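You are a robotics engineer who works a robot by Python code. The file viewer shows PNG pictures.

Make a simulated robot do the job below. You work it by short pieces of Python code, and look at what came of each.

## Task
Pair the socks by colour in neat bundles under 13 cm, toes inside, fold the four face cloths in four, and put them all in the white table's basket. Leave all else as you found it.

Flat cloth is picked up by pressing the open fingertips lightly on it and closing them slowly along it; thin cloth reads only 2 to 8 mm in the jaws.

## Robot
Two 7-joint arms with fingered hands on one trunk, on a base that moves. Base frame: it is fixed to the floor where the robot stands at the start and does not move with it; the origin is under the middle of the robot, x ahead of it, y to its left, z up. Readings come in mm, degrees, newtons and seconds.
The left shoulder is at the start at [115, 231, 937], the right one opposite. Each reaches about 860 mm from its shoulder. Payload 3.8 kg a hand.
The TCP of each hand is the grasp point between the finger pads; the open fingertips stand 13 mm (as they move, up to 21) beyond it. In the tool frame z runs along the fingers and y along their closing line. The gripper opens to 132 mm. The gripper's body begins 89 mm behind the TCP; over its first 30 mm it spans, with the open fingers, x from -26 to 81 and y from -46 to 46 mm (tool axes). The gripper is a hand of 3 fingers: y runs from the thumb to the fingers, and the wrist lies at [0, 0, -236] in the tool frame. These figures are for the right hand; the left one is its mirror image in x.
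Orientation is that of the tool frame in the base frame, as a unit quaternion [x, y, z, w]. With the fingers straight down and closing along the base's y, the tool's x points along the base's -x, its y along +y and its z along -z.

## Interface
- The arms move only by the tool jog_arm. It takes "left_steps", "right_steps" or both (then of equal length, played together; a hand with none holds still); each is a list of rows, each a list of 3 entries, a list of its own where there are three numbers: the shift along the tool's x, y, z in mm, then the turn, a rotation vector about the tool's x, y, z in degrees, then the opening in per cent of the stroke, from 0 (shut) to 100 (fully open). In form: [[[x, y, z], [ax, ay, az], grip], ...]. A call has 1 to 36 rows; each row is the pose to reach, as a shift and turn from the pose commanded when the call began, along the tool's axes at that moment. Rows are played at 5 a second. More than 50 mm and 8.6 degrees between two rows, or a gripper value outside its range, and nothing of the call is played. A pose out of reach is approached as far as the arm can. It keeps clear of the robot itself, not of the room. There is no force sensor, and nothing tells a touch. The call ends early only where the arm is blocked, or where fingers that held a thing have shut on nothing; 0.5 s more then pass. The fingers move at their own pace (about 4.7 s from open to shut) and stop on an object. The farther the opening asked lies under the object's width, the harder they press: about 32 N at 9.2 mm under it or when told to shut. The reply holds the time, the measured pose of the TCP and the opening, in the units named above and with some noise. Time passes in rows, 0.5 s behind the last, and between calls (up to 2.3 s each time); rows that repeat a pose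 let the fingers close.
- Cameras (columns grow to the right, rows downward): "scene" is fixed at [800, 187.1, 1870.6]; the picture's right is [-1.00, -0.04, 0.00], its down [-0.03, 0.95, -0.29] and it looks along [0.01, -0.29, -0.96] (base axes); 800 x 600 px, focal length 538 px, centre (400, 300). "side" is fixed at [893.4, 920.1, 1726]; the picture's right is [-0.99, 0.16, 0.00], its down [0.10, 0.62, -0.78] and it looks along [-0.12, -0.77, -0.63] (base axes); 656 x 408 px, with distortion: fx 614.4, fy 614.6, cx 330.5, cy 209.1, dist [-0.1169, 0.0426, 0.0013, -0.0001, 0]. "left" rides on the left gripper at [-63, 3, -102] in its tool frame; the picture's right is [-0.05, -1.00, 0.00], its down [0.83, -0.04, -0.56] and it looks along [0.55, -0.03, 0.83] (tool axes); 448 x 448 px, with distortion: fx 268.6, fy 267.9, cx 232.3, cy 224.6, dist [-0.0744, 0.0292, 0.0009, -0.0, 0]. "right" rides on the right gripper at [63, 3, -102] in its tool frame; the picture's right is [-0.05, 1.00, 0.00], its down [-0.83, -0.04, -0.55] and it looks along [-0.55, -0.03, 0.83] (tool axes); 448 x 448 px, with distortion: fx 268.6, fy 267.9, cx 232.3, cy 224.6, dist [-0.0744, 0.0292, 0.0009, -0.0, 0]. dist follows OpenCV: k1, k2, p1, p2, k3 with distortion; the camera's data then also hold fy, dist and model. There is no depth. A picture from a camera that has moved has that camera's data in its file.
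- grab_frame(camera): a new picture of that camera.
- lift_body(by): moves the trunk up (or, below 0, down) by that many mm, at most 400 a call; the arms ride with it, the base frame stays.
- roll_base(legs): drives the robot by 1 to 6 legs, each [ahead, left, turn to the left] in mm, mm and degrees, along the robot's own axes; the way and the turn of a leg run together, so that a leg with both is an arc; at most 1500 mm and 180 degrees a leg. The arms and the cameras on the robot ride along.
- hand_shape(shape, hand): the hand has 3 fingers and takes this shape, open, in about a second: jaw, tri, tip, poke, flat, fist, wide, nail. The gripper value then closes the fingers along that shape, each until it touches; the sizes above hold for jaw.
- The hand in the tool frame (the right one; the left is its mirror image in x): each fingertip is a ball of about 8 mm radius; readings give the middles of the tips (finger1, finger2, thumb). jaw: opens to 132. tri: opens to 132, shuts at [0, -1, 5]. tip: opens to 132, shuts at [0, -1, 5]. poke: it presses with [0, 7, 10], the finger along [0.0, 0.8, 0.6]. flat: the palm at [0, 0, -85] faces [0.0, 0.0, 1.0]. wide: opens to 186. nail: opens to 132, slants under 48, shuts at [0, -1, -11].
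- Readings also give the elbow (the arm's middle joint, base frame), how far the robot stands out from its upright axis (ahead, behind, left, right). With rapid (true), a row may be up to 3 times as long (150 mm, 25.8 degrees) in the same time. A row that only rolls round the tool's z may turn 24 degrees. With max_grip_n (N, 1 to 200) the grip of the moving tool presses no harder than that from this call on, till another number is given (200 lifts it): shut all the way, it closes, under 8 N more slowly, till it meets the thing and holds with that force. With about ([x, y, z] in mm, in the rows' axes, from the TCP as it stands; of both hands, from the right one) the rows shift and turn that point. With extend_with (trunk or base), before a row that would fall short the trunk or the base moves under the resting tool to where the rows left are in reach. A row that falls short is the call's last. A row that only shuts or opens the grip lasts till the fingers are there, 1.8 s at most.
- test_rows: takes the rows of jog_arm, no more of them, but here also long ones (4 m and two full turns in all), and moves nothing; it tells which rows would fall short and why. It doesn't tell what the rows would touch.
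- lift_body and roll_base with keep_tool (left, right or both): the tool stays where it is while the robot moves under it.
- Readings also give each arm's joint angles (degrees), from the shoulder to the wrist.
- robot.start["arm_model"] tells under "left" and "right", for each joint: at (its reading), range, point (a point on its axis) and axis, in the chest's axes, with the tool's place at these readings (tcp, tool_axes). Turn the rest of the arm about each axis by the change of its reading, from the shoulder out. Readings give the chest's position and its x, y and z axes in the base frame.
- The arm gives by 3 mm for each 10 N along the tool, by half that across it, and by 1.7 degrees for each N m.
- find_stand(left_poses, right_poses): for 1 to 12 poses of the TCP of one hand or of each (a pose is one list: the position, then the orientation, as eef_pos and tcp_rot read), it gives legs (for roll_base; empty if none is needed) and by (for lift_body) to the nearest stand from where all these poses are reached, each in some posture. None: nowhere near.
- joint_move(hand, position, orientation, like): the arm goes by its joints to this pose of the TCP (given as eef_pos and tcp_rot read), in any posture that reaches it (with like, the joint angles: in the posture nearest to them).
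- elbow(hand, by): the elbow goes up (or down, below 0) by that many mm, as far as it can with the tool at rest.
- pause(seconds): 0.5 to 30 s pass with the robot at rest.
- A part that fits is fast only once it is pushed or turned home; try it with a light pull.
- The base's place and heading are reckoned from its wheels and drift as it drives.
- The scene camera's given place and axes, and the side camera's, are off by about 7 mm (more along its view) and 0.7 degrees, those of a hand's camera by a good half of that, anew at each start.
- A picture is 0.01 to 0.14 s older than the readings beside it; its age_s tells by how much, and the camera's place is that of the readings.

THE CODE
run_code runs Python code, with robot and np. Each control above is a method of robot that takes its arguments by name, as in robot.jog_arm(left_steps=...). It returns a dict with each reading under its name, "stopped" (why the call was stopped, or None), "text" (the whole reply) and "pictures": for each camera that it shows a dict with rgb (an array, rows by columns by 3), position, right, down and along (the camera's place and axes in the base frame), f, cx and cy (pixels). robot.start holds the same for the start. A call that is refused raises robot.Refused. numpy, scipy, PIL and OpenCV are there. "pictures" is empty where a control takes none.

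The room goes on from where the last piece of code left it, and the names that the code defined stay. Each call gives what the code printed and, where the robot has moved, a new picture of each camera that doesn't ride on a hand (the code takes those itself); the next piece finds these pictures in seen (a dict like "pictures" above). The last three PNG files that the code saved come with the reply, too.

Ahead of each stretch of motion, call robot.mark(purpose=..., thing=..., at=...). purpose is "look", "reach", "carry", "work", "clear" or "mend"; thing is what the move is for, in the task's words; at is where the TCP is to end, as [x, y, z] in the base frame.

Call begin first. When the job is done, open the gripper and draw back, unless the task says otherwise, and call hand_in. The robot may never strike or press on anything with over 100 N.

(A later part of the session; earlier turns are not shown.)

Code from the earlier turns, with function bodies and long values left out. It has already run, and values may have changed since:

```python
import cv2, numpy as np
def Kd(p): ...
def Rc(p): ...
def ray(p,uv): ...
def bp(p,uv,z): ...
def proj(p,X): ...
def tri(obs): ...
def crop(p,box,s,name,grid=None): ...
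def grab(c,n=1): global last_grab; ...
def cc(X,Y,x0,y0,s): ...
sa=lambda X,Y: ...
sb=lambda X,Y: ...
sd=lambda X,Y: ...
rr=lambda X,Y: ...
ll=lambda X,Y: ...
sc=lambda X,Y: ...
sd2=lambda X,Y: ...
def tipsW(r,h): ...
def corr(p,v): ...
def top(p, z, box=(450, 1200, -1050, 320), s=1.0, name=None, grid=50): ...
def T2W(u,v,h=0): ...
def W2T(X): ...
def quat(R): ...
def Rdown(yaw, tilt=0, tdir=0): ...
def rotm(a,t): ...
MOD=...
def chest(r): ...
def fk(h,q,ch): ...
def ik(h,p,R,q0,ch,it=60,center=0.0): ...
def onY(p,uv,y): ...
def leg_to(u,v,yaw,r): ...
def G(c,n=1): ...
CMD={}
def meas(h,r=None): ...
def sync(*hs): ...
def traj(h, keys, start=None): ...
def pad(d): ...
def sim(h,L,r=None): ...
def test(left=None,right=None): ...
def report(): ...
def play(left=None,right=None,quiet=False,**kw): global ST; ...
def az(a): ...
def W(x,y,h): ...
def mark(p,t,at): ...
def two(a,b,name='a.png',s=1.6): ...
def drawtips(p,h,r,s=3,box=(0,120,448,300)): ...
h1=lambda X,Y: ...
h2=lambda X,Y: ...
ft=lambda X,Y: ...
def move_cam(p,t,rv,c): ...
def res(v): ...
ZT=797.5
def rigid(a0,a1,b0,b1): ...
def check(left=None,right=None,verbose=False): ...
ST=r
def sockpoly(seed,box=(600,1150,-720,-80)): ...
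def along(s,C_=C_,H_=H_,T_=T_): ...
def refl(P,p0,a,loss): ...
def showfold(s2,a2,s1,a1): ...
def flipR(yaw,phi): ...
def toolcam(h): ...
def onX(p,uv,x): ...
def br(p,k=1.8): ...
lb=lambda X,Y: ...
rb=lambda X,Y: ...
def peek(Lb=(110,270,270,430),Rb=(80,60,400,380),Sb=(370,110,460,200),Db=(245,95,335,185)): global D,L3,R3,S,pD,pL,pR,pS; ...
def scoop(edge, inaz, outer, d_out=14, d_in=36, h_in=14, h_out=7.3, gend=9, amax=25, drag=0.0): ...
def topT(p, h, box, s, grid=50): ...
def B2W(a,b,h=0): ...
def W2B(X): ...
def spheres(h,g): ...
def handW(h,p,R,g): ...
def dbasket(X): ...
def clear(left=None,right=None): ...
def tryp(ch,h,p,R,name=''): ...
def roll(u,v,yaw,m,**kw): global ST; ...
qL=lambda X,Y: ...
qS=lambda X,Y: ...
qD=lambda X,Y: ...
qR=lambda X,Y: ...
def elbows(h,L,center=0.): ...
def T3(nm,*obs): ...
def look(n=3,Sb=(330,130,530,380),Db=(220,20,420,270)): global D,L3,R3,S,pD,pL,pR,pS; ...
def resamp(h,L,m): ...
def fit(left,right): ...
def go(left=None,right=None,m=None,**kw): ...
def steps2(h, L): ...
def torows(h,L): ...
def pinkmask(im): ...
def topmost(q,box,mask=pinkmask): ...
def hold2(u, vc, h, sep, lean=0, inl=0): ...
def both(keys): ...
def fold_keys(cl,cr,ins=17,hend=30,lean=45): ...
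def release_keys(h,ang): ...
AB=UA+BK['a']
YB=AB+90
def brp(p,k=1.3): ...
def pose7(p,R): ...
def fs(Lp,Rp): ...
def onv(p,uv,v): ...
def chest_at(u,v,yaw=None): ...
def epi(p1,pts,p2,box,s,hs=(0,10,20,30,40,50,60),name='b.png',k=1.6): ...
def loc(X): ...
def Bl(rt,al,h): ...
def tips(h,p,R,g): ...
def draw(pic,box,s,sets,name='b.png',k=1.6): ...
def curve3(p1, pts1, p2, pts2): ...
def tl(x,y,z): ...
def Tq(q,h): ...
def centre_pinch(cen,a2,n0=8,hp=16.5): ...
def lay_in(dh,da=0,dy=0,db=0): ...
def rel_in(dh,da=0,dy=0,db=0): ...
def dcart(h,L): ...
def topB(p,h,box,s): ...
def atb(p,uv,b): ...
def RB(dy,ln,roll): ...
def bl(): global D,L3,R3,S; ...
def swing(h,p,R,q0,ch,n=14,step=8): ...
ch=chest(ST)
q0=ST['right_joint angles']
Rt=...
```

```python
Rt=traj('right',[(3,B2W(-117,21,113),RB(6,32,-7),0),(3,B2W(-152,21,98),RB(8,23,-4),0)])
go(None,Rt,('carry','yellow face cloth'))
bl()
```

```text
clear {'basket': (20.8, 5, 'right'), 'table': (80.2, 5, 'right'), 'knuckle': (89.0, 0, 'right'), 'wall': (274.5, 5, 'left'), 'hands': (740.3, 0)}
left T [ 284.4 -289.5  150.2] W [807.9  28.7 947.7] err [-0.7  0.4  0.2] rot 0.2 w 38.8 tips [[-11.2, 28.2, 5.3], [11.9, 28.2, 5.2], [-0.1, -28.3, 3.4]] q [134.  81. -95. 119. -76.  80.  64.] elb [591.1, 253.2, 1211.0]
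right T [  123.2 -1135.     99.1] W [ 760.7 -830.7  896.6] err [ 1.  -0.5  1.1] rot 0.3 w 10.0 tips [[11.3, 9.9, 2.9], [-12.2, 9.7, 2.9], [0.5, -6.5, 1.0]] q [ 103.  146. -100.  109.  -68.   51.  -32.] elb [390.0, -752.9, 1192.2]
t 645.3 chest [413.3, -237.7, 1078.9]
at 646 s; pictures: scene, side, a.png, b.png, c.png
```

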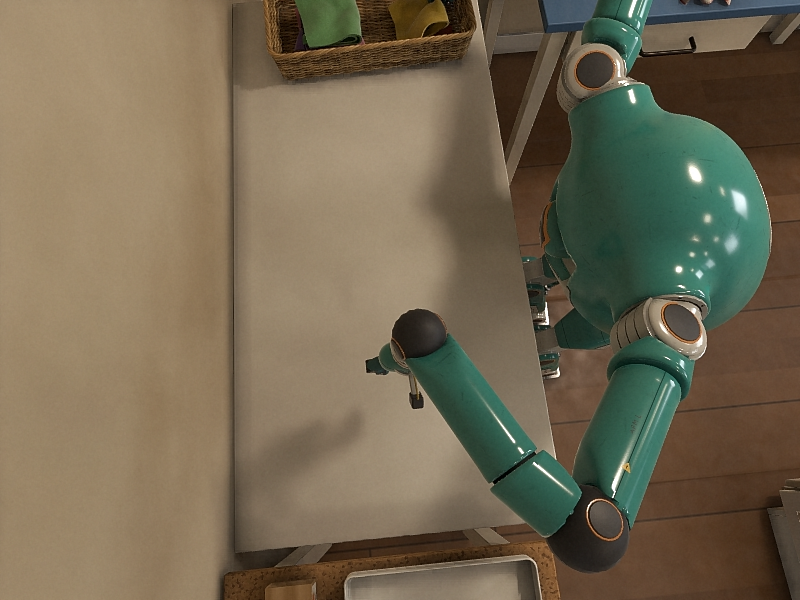

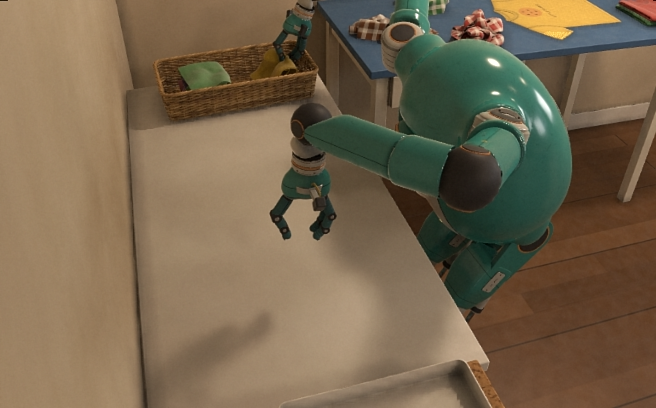

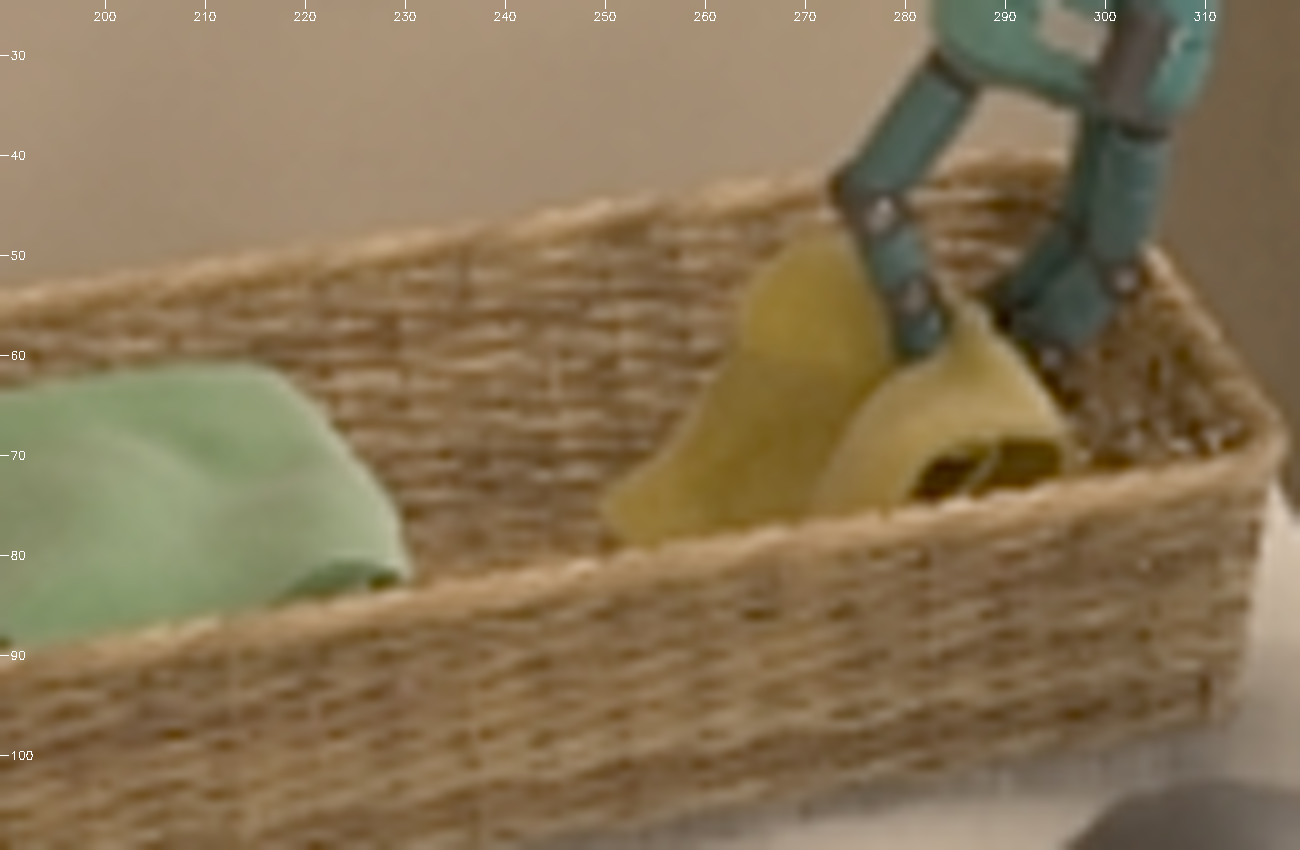

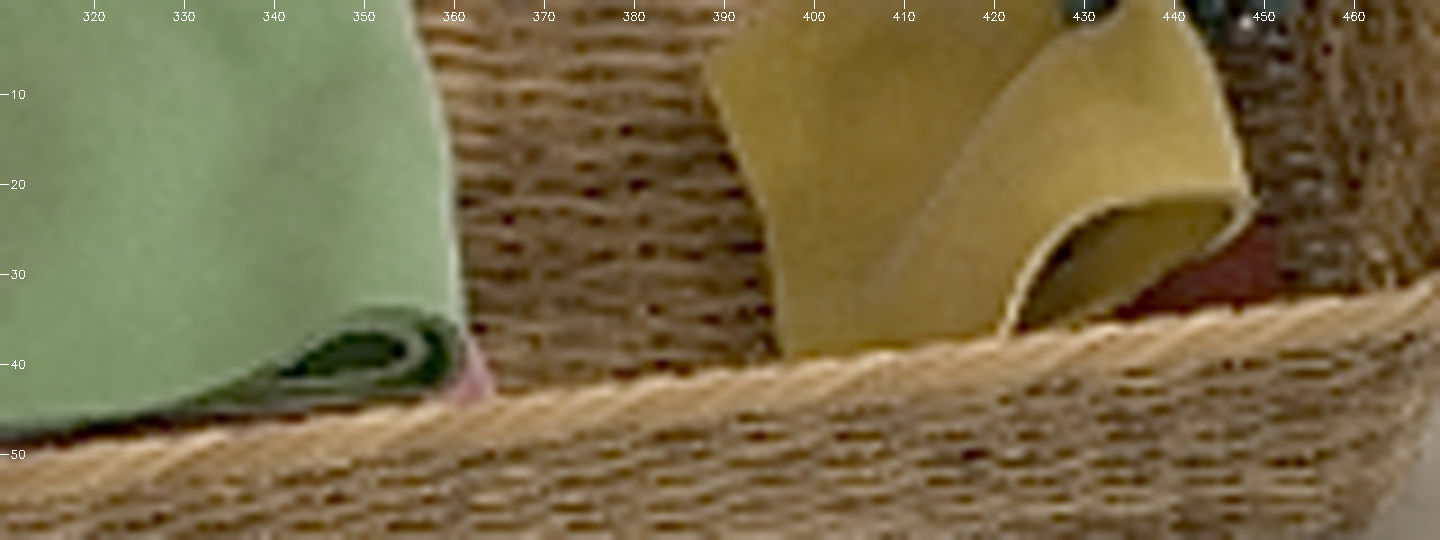

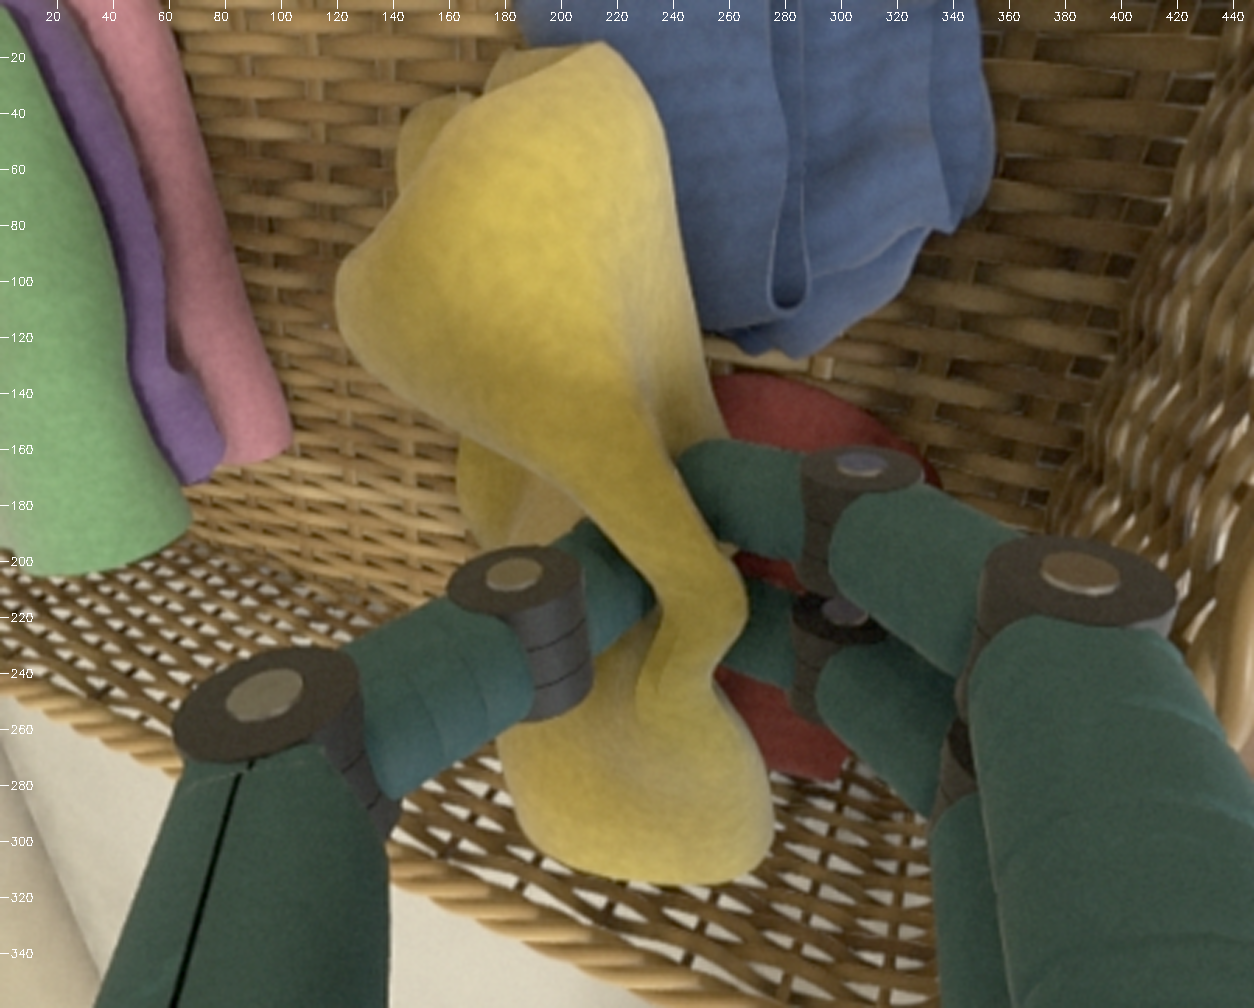

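```python
Rt=traj('right',[(3,B2W(-144,23,75),RB(8,26,-3),0),(5,B2W(-98,28,59),RB(10,38,0),0)])
go(None,Rt,('carry','yellow face cloth'))
bl()
```

```text
clear {'basket': (12.5, 1, 'right'), 'table': (39.7, 7, 'right'), 'knuckle': (44.2, 7, 'right'), 'wall': (274.5, 7, 'left'), 'hands': (755.0, 6)}
left T [ 284.5 -289.5  150.8] W [808.   28.7 948.3] err [-0.6  0.4  0.8] rot 0.3 w 38.8 tips [[-11.2, 28.2, 5.3], [11.9, 28.2, 5.2], [-0.1, -28.3, 3.4]] q [134.  81. -95. 119. -76.  80.  64.] elb [590.9, 253.1, 1212.2]
right T [  177.4 -1125.1    60.7] W [ 813.1 -813.7  858.2] err [1.5 0.2 1.7] rot 0.3 w 10.0 tips [[12.2, 8.5, 2.9], [-12.2, 9.4, 2.3], [0.6, -8.7, 0.6]] q [ 113.  142. -116.  107.  -59.   32.  -44.] elb [403.2, -767.2, 1160.2]
t 647.7 chest [413.3, -237.9, 1079.2]
at 648 s; pictures: scene, side, a.png, b.png, c.png
```

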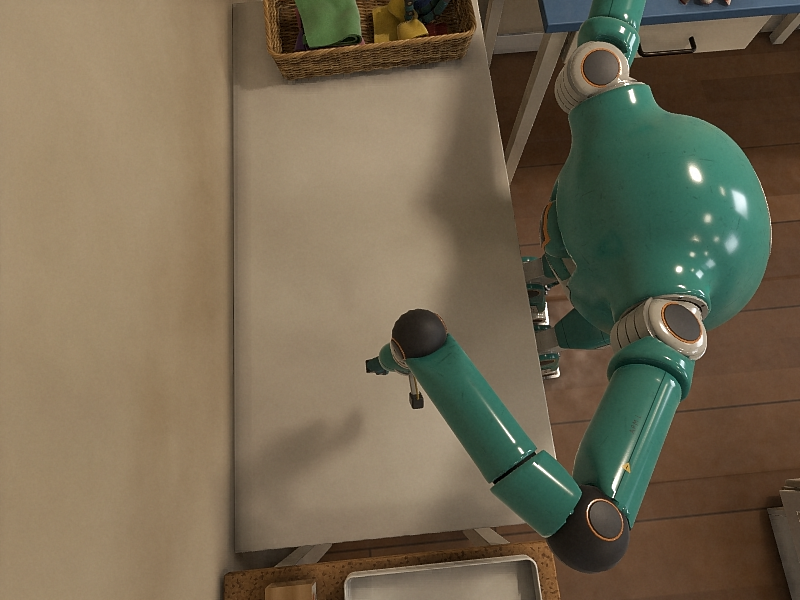

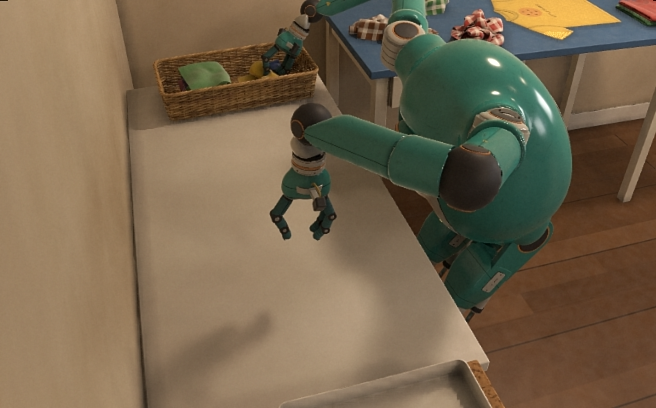

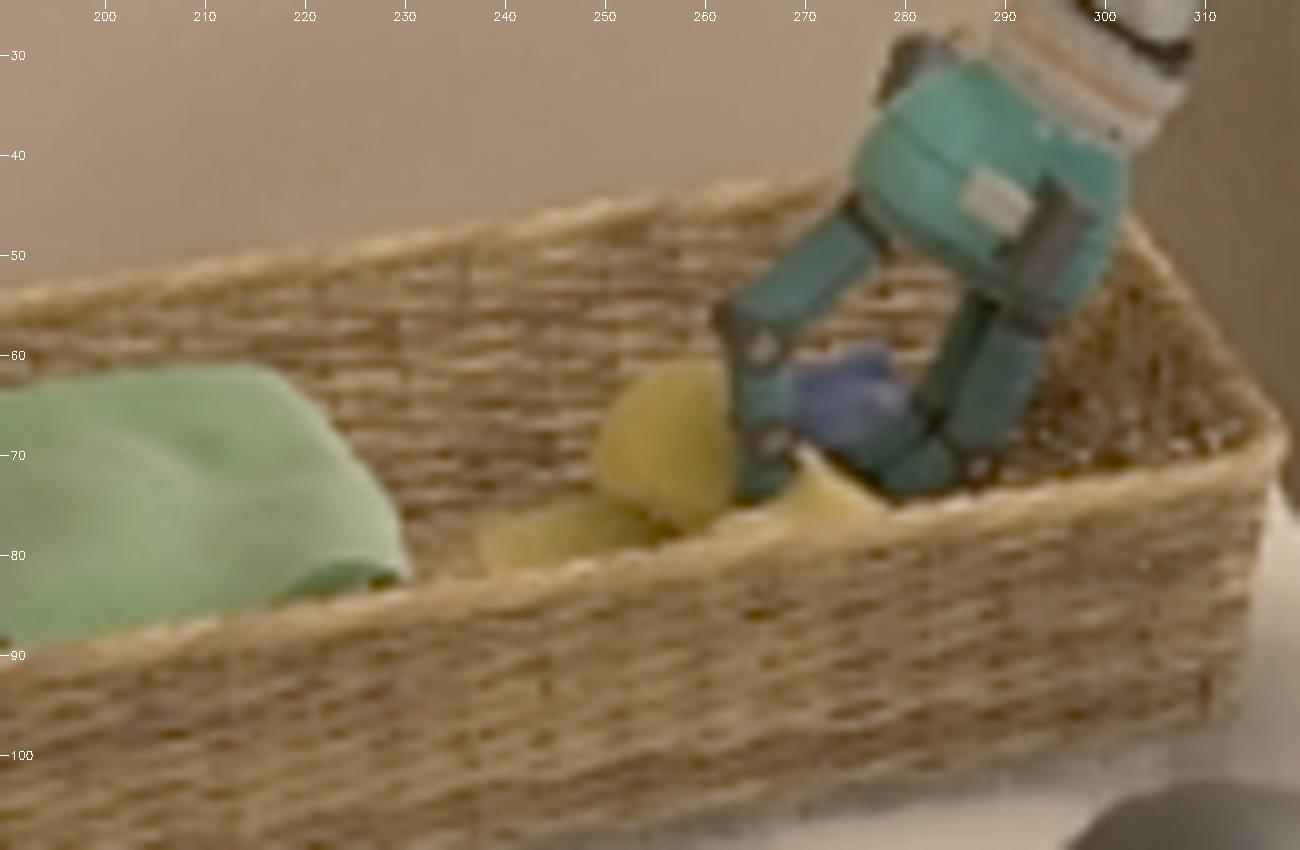

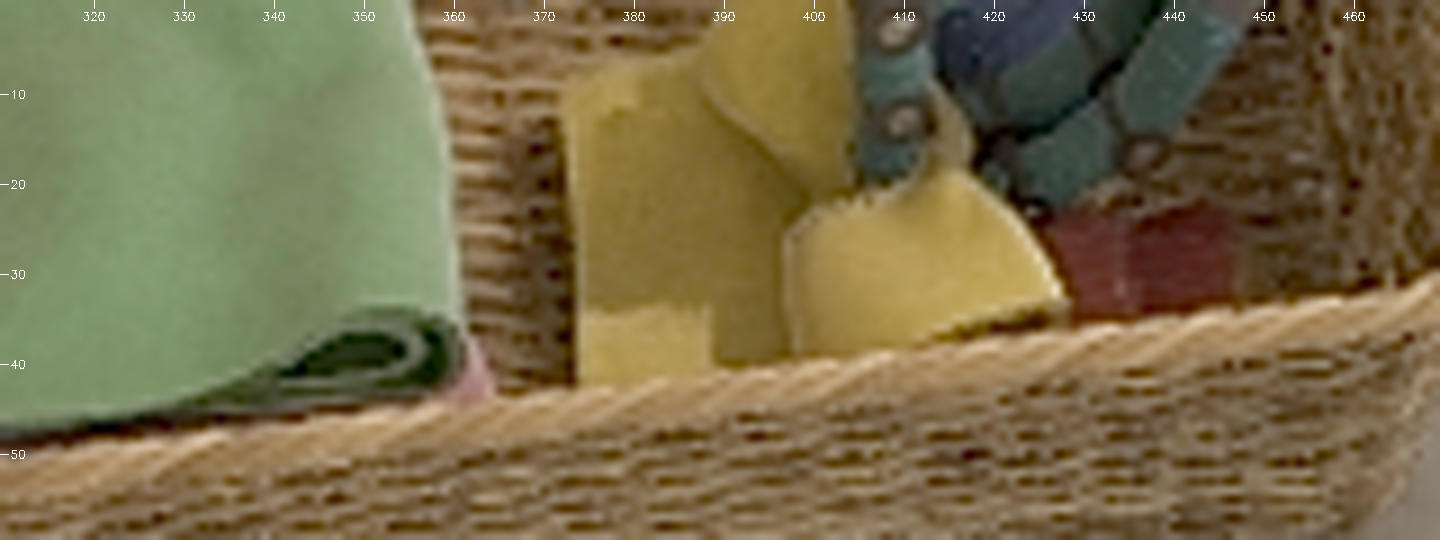

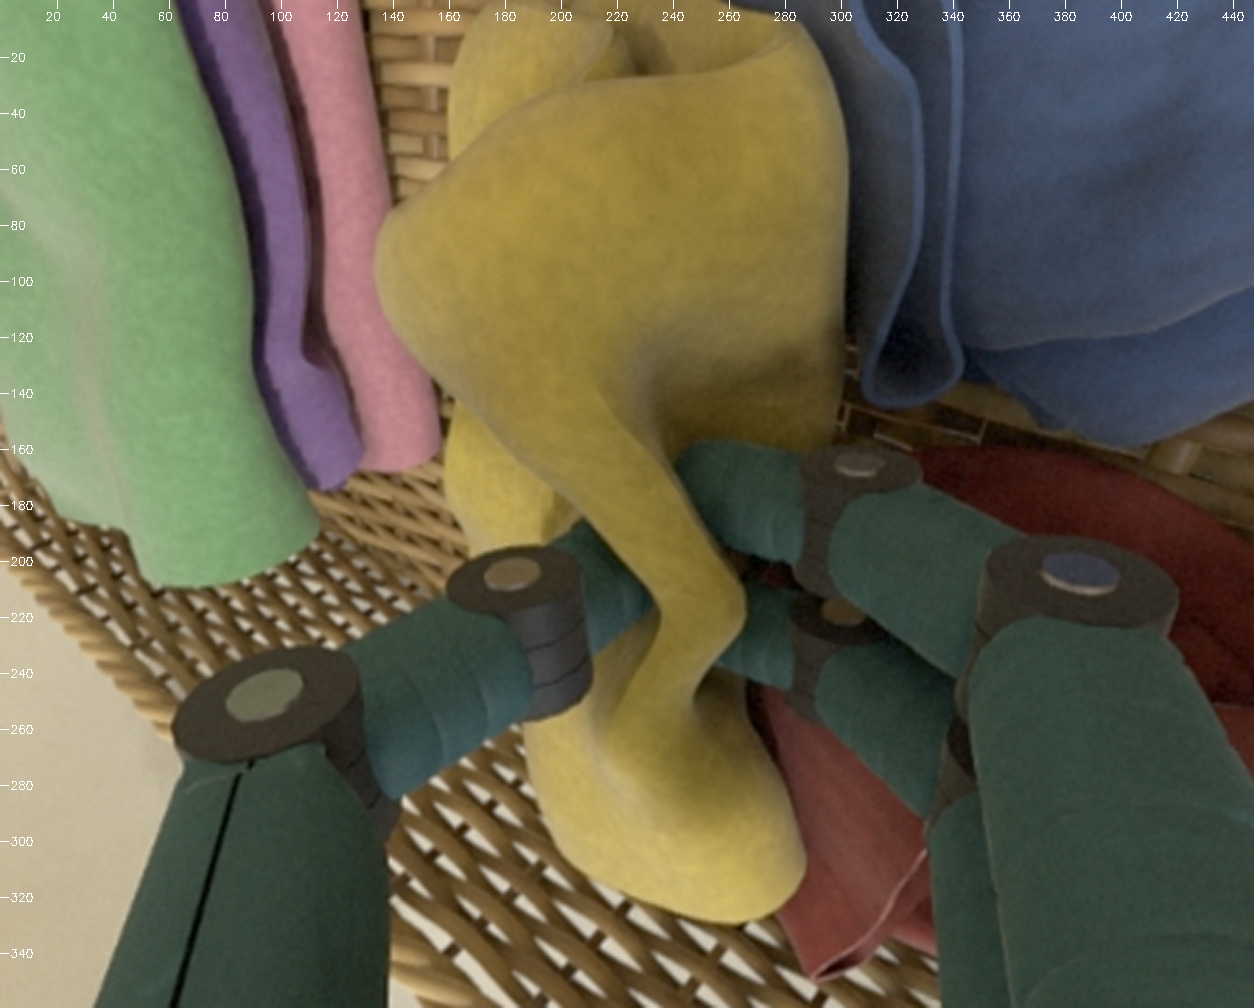

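```python
Rt=traj('right',[(3,B2W(-116,28,59),RB(10,34,0),0),(4,B2W(-122,28,65),RB(10,32,0),20),(3,B2W(-134,28,80),RB(10,27,0),33),(2,B2W(-138,26,115),RB(9,20,0),36),(5,B2W(-110,0,205),RB(2,8,0),40)])
go(None,Rt,('clear','yellow face cloth'))
bl()
```

```text
clear {'basket': (15.0, 9, 'right'), 'table': (39.9, 0, 'right'), 'knuckle': (44.9, 0, 'right'), 'wall': (274.5, 16, 'left'), 'hands': (751.2, 12)}
left T [ 284.4 -289.4  150.2] W [807.9  28.8 947.7] err [-0.7  0.5  0.2] rot 0.2 w 38.8 tips [[-11.2, 28.2, 5.3], [11.9, 28.2, 5.2], [-0.1, -28.3, 3.4]] q [134.  81. -95. 119. -76.  80.  64.] elb [590.9, 252.1, 1211.9]
right T [  165.8 -1153.6   206.2] W [ 805.4 -843.5 1003.7] err [0.7 0.1 1.2] rot 0.2 w 38.4 tips [[11.5, 27.8, 5.7], [-11.8, 28.5, 4.5], [0.3, -29.0, 4.5]] q [ 91. 129. -71.  83. -64.  86. -24.] elb [489.0, -763.0, 1208.9]
t 652.0 chest [413.1, -237.9, 1079.4]
at 652 s; pictures: scene, side, a.png, b.png, c.png
```

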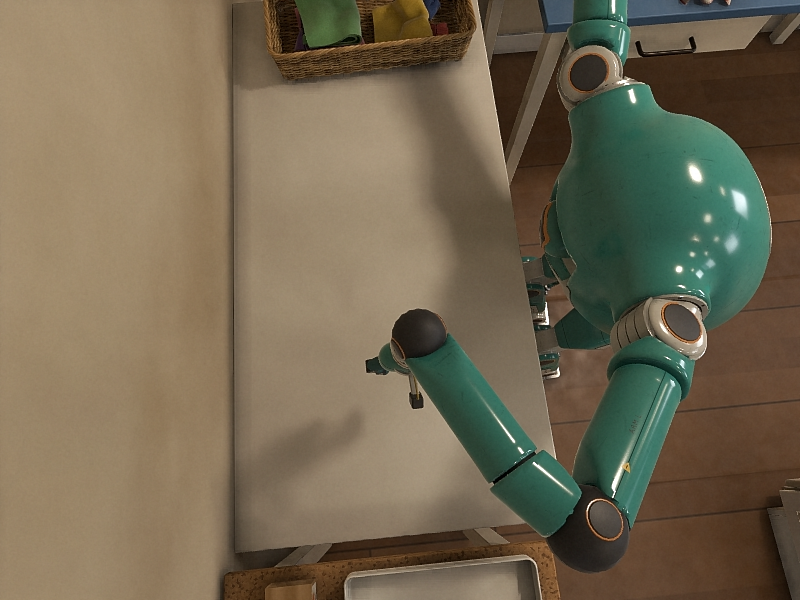

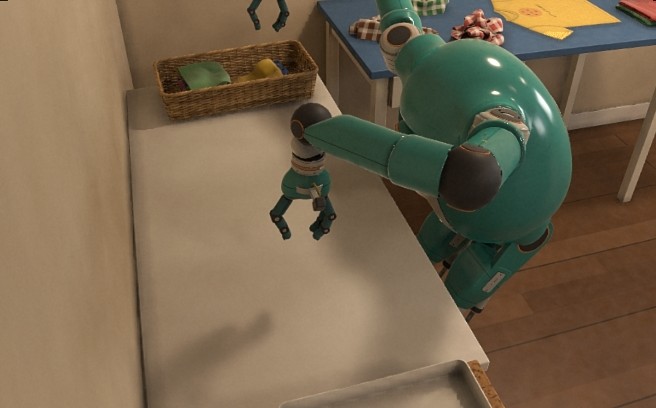

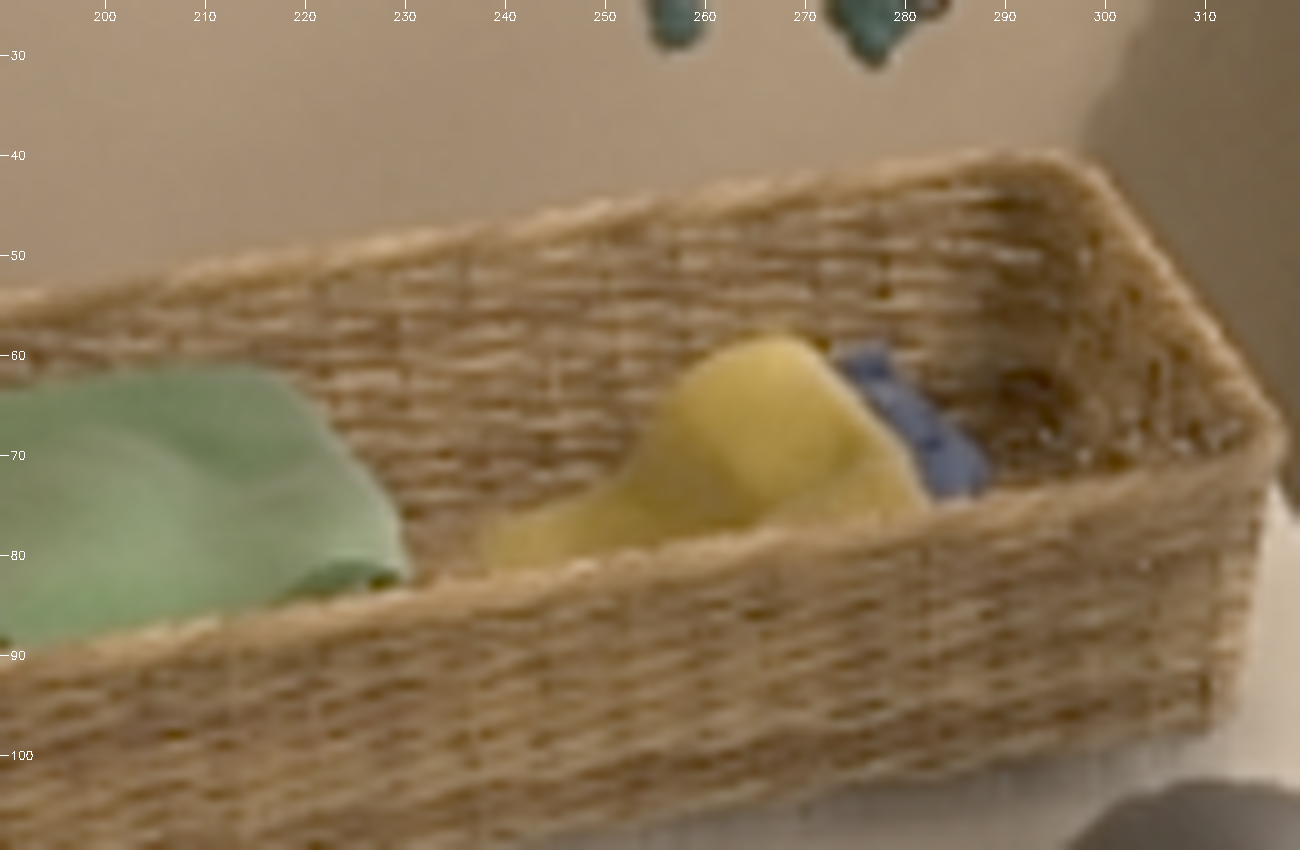

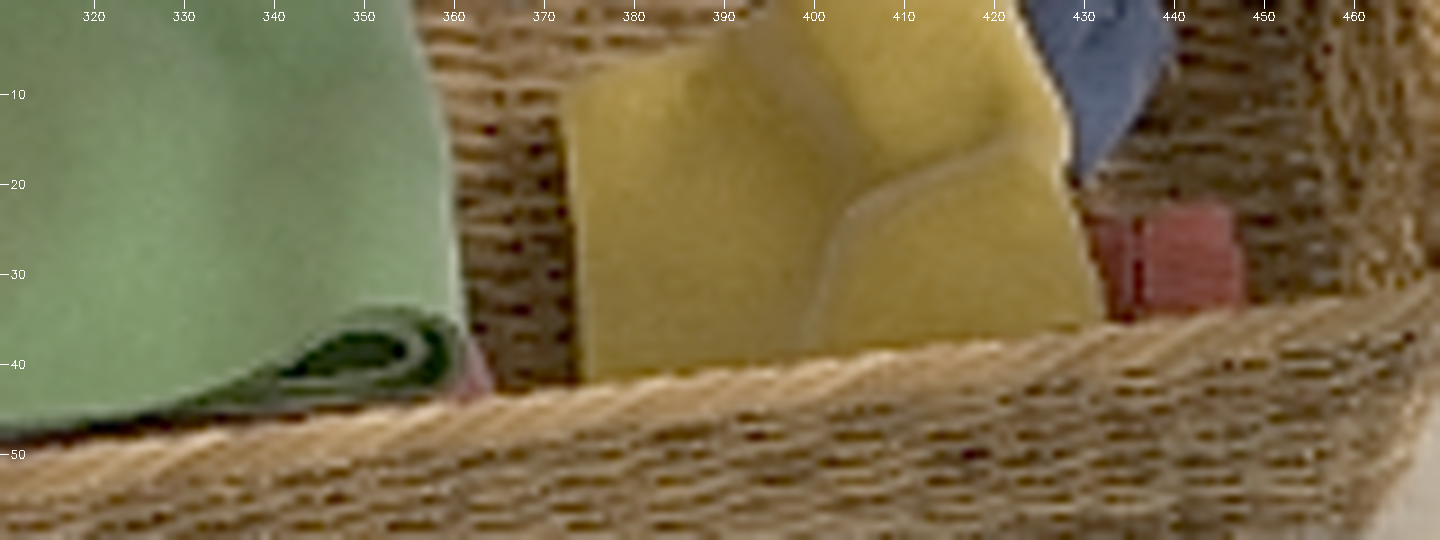

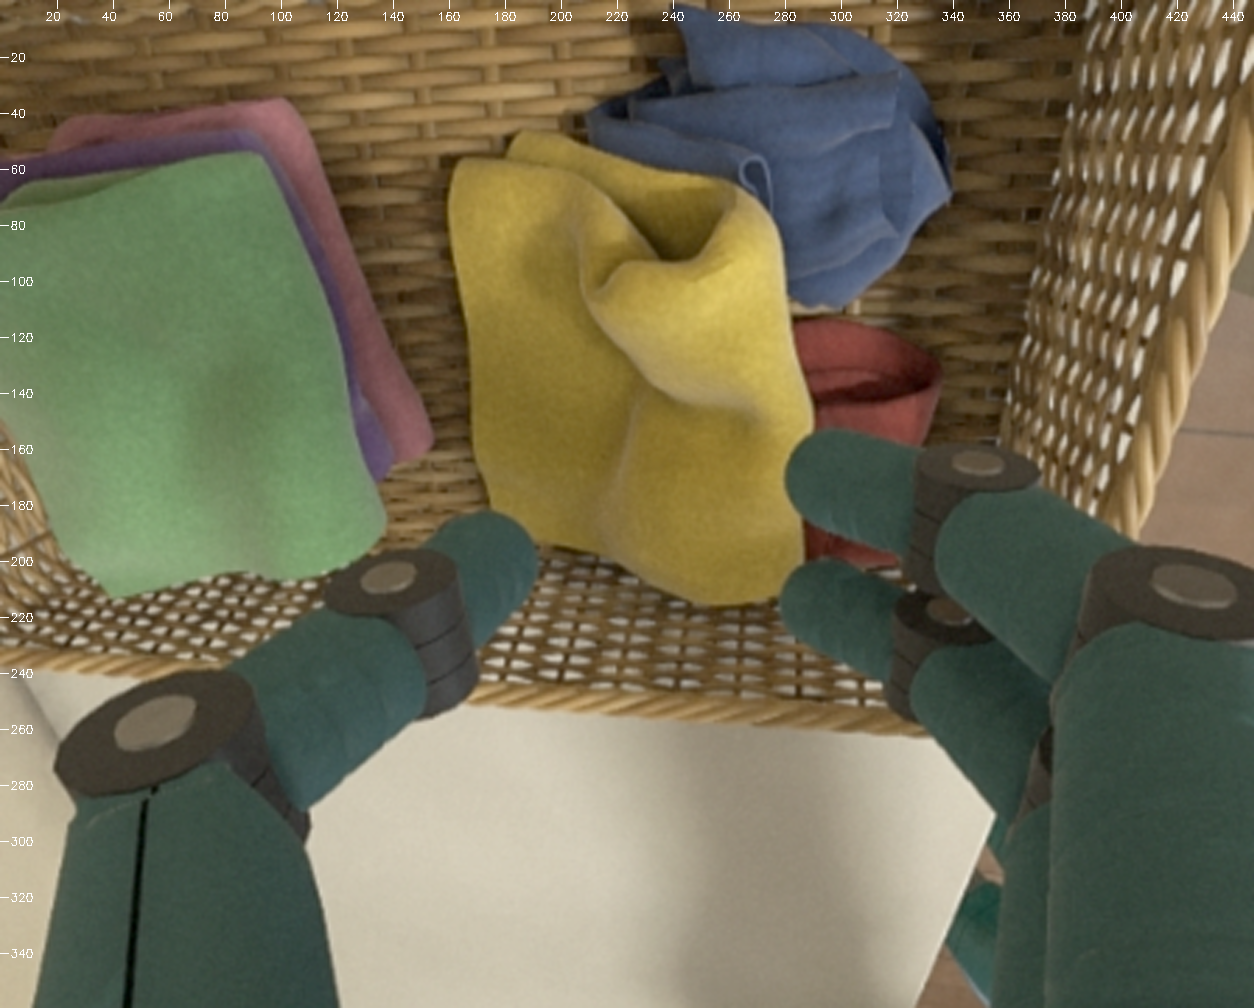

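```python
sync() if 'sync' in globals() and sync.__code__.co_argcount==0 else None
R3=G('right',4);S=G('scene',4);D=G('side',4)
RF0=R3
a=crop(br(R3,1.5),(140,0,360,230),5,'a.png',10)
print(W2B(np.array(ST['right_eef_pos'])).round(), ST['right_width'], ST['time_s'])
for nm,uv,h in (('top rt tip',(162,57),25),('low rt tip',(183,50),12),('top left tip',(175,181),18),('spine left',(284,208),60),('spine left lo',(287,195),45),('spine mid',(290,150),50),('spine right',(272,72),65),('bump',(235,100),85),('pink left',(154,158),12),('pink right',(103,36),12)):
    print(nm,W2B(np.ravel(bp(R3,uv,ZT+h))).round())
for nm,o in (('bump top',[(D,(266,58.5)),(R3,(245,95))]),('top rt tip',[(D,(237.5,77)),(R3,(162,57)),(S,(372,9))])):
    X=T3(nm,*o); print('   B',W2B(X).round())
```

```text
[-109.   -0.  206.] 38.4 652.0
top rt tip [-16. -54.  25.]
low rt tip [-33. -59.  12.]
top left tip [-8. 80. 18.]
spine left [-141.   87.   60.]
spine left lo [-144.   79.   45.]
spine mid [-142.   27.   50.]
spine right [-121.  -42.   65.]
bump [-93. -24.  85.]
pink left [17. 53. 12.]
pink right [ 48. -74.  12.]
bump top [ 815. -870.] h 91 [3.0, 3.0]
   B [-104.  -27.   91.]
top rt tip [ 907. -879.] h 26 [2.7, 1.1, 3.3]
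   B [-15. -53.  26.]
at 652 s; pictures: a.png
```

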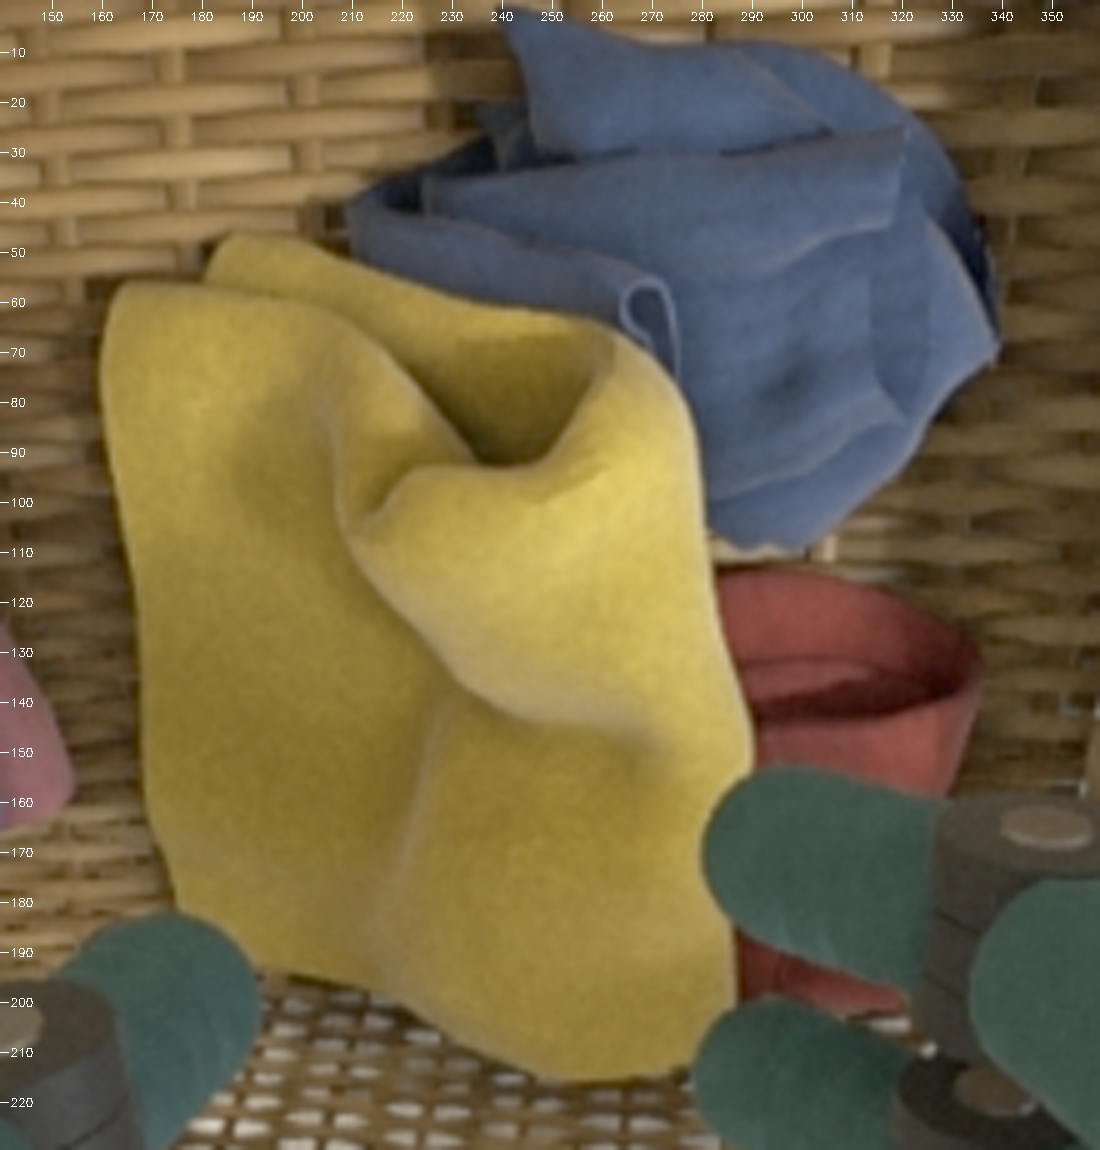

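```python
Rl=Rdown(YB+90,8,AB)
Rt=traj('right',[(11,B2W(-98,134,134),Rl,10)])
go(None,Rt,('look','yellow face cloth, its open edge'))
R3=G('right',5); RF1=R3
print(W2B(np.array(R3['position'])).round())
a=crop(br(R3,1.6),(0,0,448,448),2,'a.png',20)
q=[proj(R3,B2W(a_,85,h_)) for a_,h_ in ((-8,15),(-70,20),(-140,55))]; print(q)
b=crop(br(R3,1.9),(230,0,400,220),5,'b.png',10)
```

```text
clear {'basket': (19.4, 10, 'right'), 'table': (119.4, 10, 'right'), 'knuckle': (137.2, 10, 'right'), 'wall': (275.3, 10, 'left'), 'hands': (634.3, 10)}
left T [ 284.4 -289.3  150.3] W [807.9  28.9 947.8] err [0.  0.1 0.1] rot 0.0 w 38.8 tips [[-11.2, 28.2, 5.3], [11.9, 28.2, 5.2], [-0.1, -28.3, 3.4]] q [134.  81. -95. 119. -75.  80.  64.] elb [590.9, 252.9, 1210.8]
right T [  172.1 -1019.6   133.3] W [ 793.8 -709.8  930.8] err [ 0.7 -0.3 -0.7] rot 0.3 w 10.4 tips [[12.1, 11.3, 3.9], [-12.0, 10.5, 4.1], [0.2, -9.8, 2.2]] q [ 99. 132. -79. 116. -71.  74. -85.] elb [469.1, -765.9, 1198.9]
t 654.7 chest [413.3, -237.7, 1078.2]
[-54. 133. 245.]
[array([296.1,  23.7]), array([294.6, 114.9]), array([300.3, 213.9])]
at 655 s; pictures: scene, side, a.png, b.png
```

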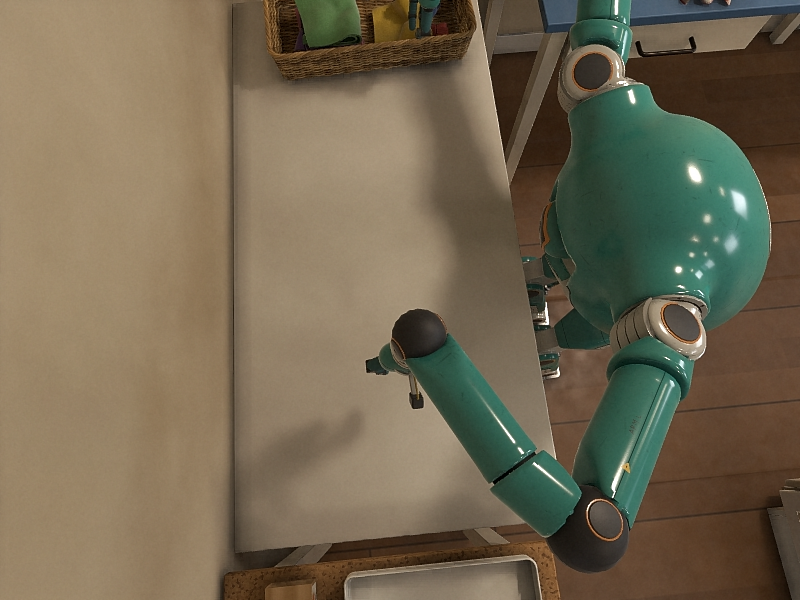

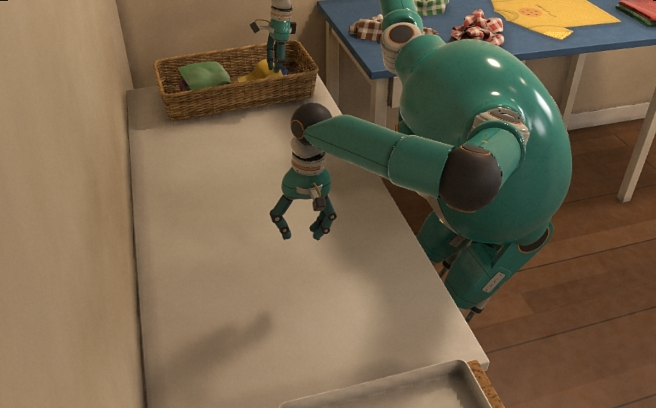

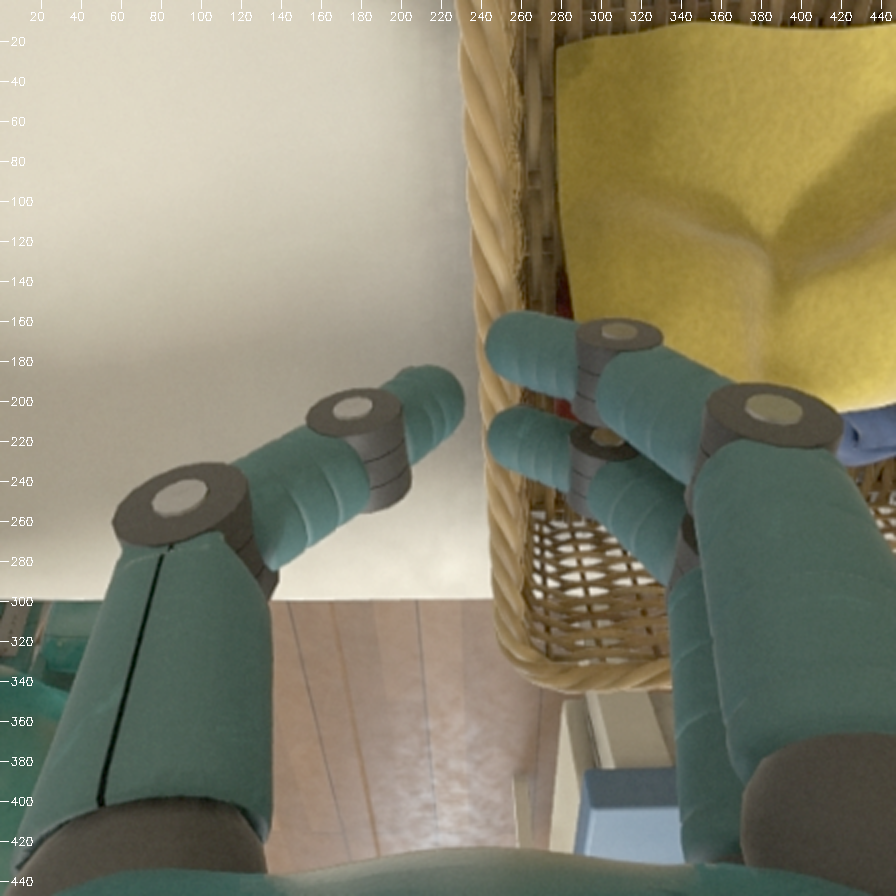

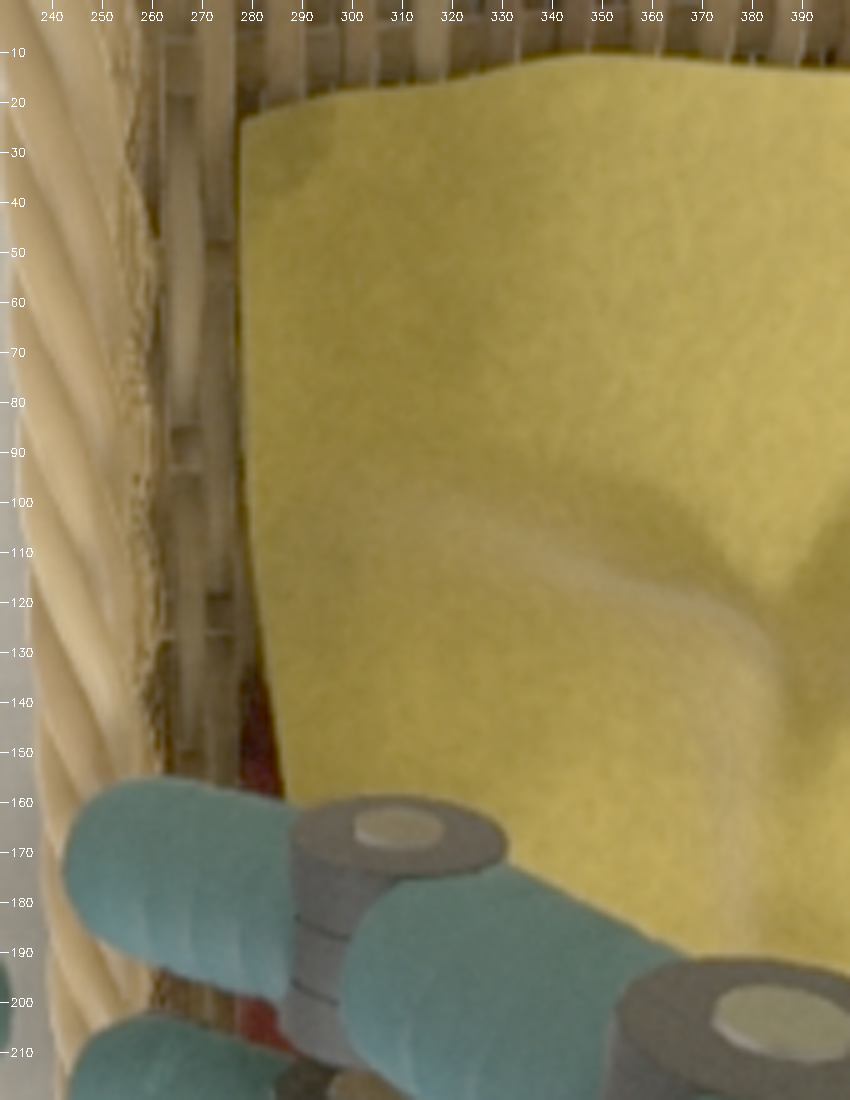

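```python
R3=G('right',10); RF1=R3
im=R3['rgb'].astype(float)
def enh(im,g=0.6,k=1.6): return np.clip(255*((im/255*k).clip(0,1))**g,0,255).astype(np.uint8)
a=crop(enh(im,0.7,2.2),(255,0,315,165),7,'a.png',10); b=crop(enh(im,0.7,1.8),(270,0,448,50),7,'b.png',10)
print(W2B(np.ravel(bp(RF1,(278,24),ZT+18))).round())
for h in (10,20,30,40): 
    X=np.ravel(bp(RF1,(278,24),ZT+h)); print(h,W2B(X).round(),proj(RF0,X).round(1))
```

```text
[-8. 98. 18.]
10 [-7. 97. 10.] [177.5 190.2]
20 [-9. 99. 20.] [176.7 194.9]
30 [-11. 100.  30.] [176.  199.8]
40 [-13. 102.  40.] [175.2 204.9]
at 655 s; pictures: a.png, b.png
```

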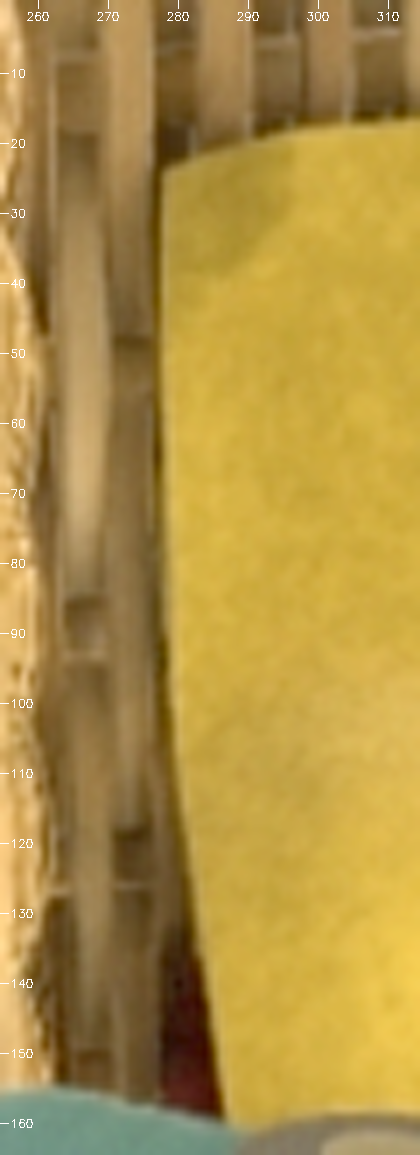

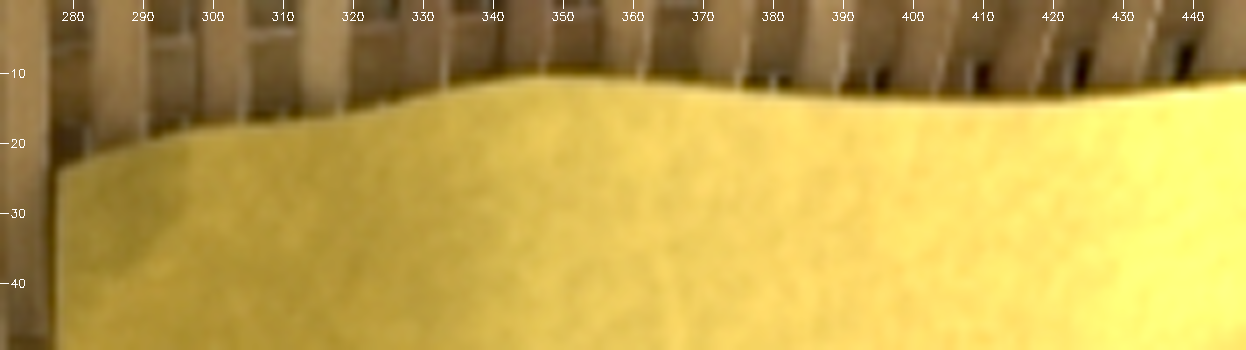

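```python
import io,contextlib
h0=[(176,190),(193,194.5),(205,196),(218,199),(228,205),(238,211),(250,215),(265,215.5),(278,212)]
h1=[(278,24),(278,50),(278.3,75),(279,100),(281,120),(284,140),(287,158)]
with contextlib.redirect_stdout(io.StringIO()):
    Xs=curve3(RF1,h1,RF0,h0)
for uv,X in zip(h1,Xs): print(uv,W2B(X).round(),proj(RF0,X).round())
f0=[(162,60),(161,80),(165,105),(168,130),(169,160),(174,175),(176,183)]
f1=[(278,24),(296,18),(320,16),(335,12),(350,10.5),(375,12),(400,13.5),(425,13.5),(447,11.5)]
with contextlib.redirect_stdout(io.StringIO()):
    Xs=curve3(RF1,f1,RF0,f0)
for uv,X in zip(f1,Xs): print('front',uv,W2B(X).round(),proj(RF0,X).round())
X=T3('junction',(RF0,(229,139)),(RF1,(384,130))); print(W2B(X).round())
X=T3('valley end',(RF0,(268,148)),(RF1,(378,188))); print(W2B(X).round())
a=crop(br(RF0,1.6),(150,120,310,230),8,'a.png',10)
```

```text
(278, 24) [-7. 97. 10.] [177. 190.]
(278, 50) [-24.  98.  16.] [189. 193.]
(278.3, 75) [-41.  98.  20.] [202. 196.]
(279, 100) [-58.  98.  25.] [215. 198.]
(281, 120) [-72.  98.  35.] [224. 203.]
(284, 140) [-85.  98.  47.] [233. 208.]
(287, 158) [-96.  97.  57.] [242. 212.]
front (278, 24) [-2. 94. -5.] [177. 183.]
front (296, 18) [-2. 82.  1.] [174. 176.]
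front (320, 16) [-3. 66.  9.] [171. 167.]
front (335, 12) [-0. 55.  6.] [169. 158.]
front (350, 10.5) [  5.  36. -15.] [168. 138.]
front (375, 12) [  3.  17. -12.] [167. 123.]
front (400, 13.5) [-1.  2. -2.] [166. 112.]
front (425, 13.5) [ -3. -14.   2.] [164.  97.]
front (447, 11.5) [ -3. -29.   3.] [161.  82.]
junction [ 829. -818.] h 39 [0.6, 0.6]
[-81.  21.  39.]
valley end [ 789. -821.] h 52 [1.1, 1.1]
[-121.   25.   52.]
at 655 s; pictures: a.png
```

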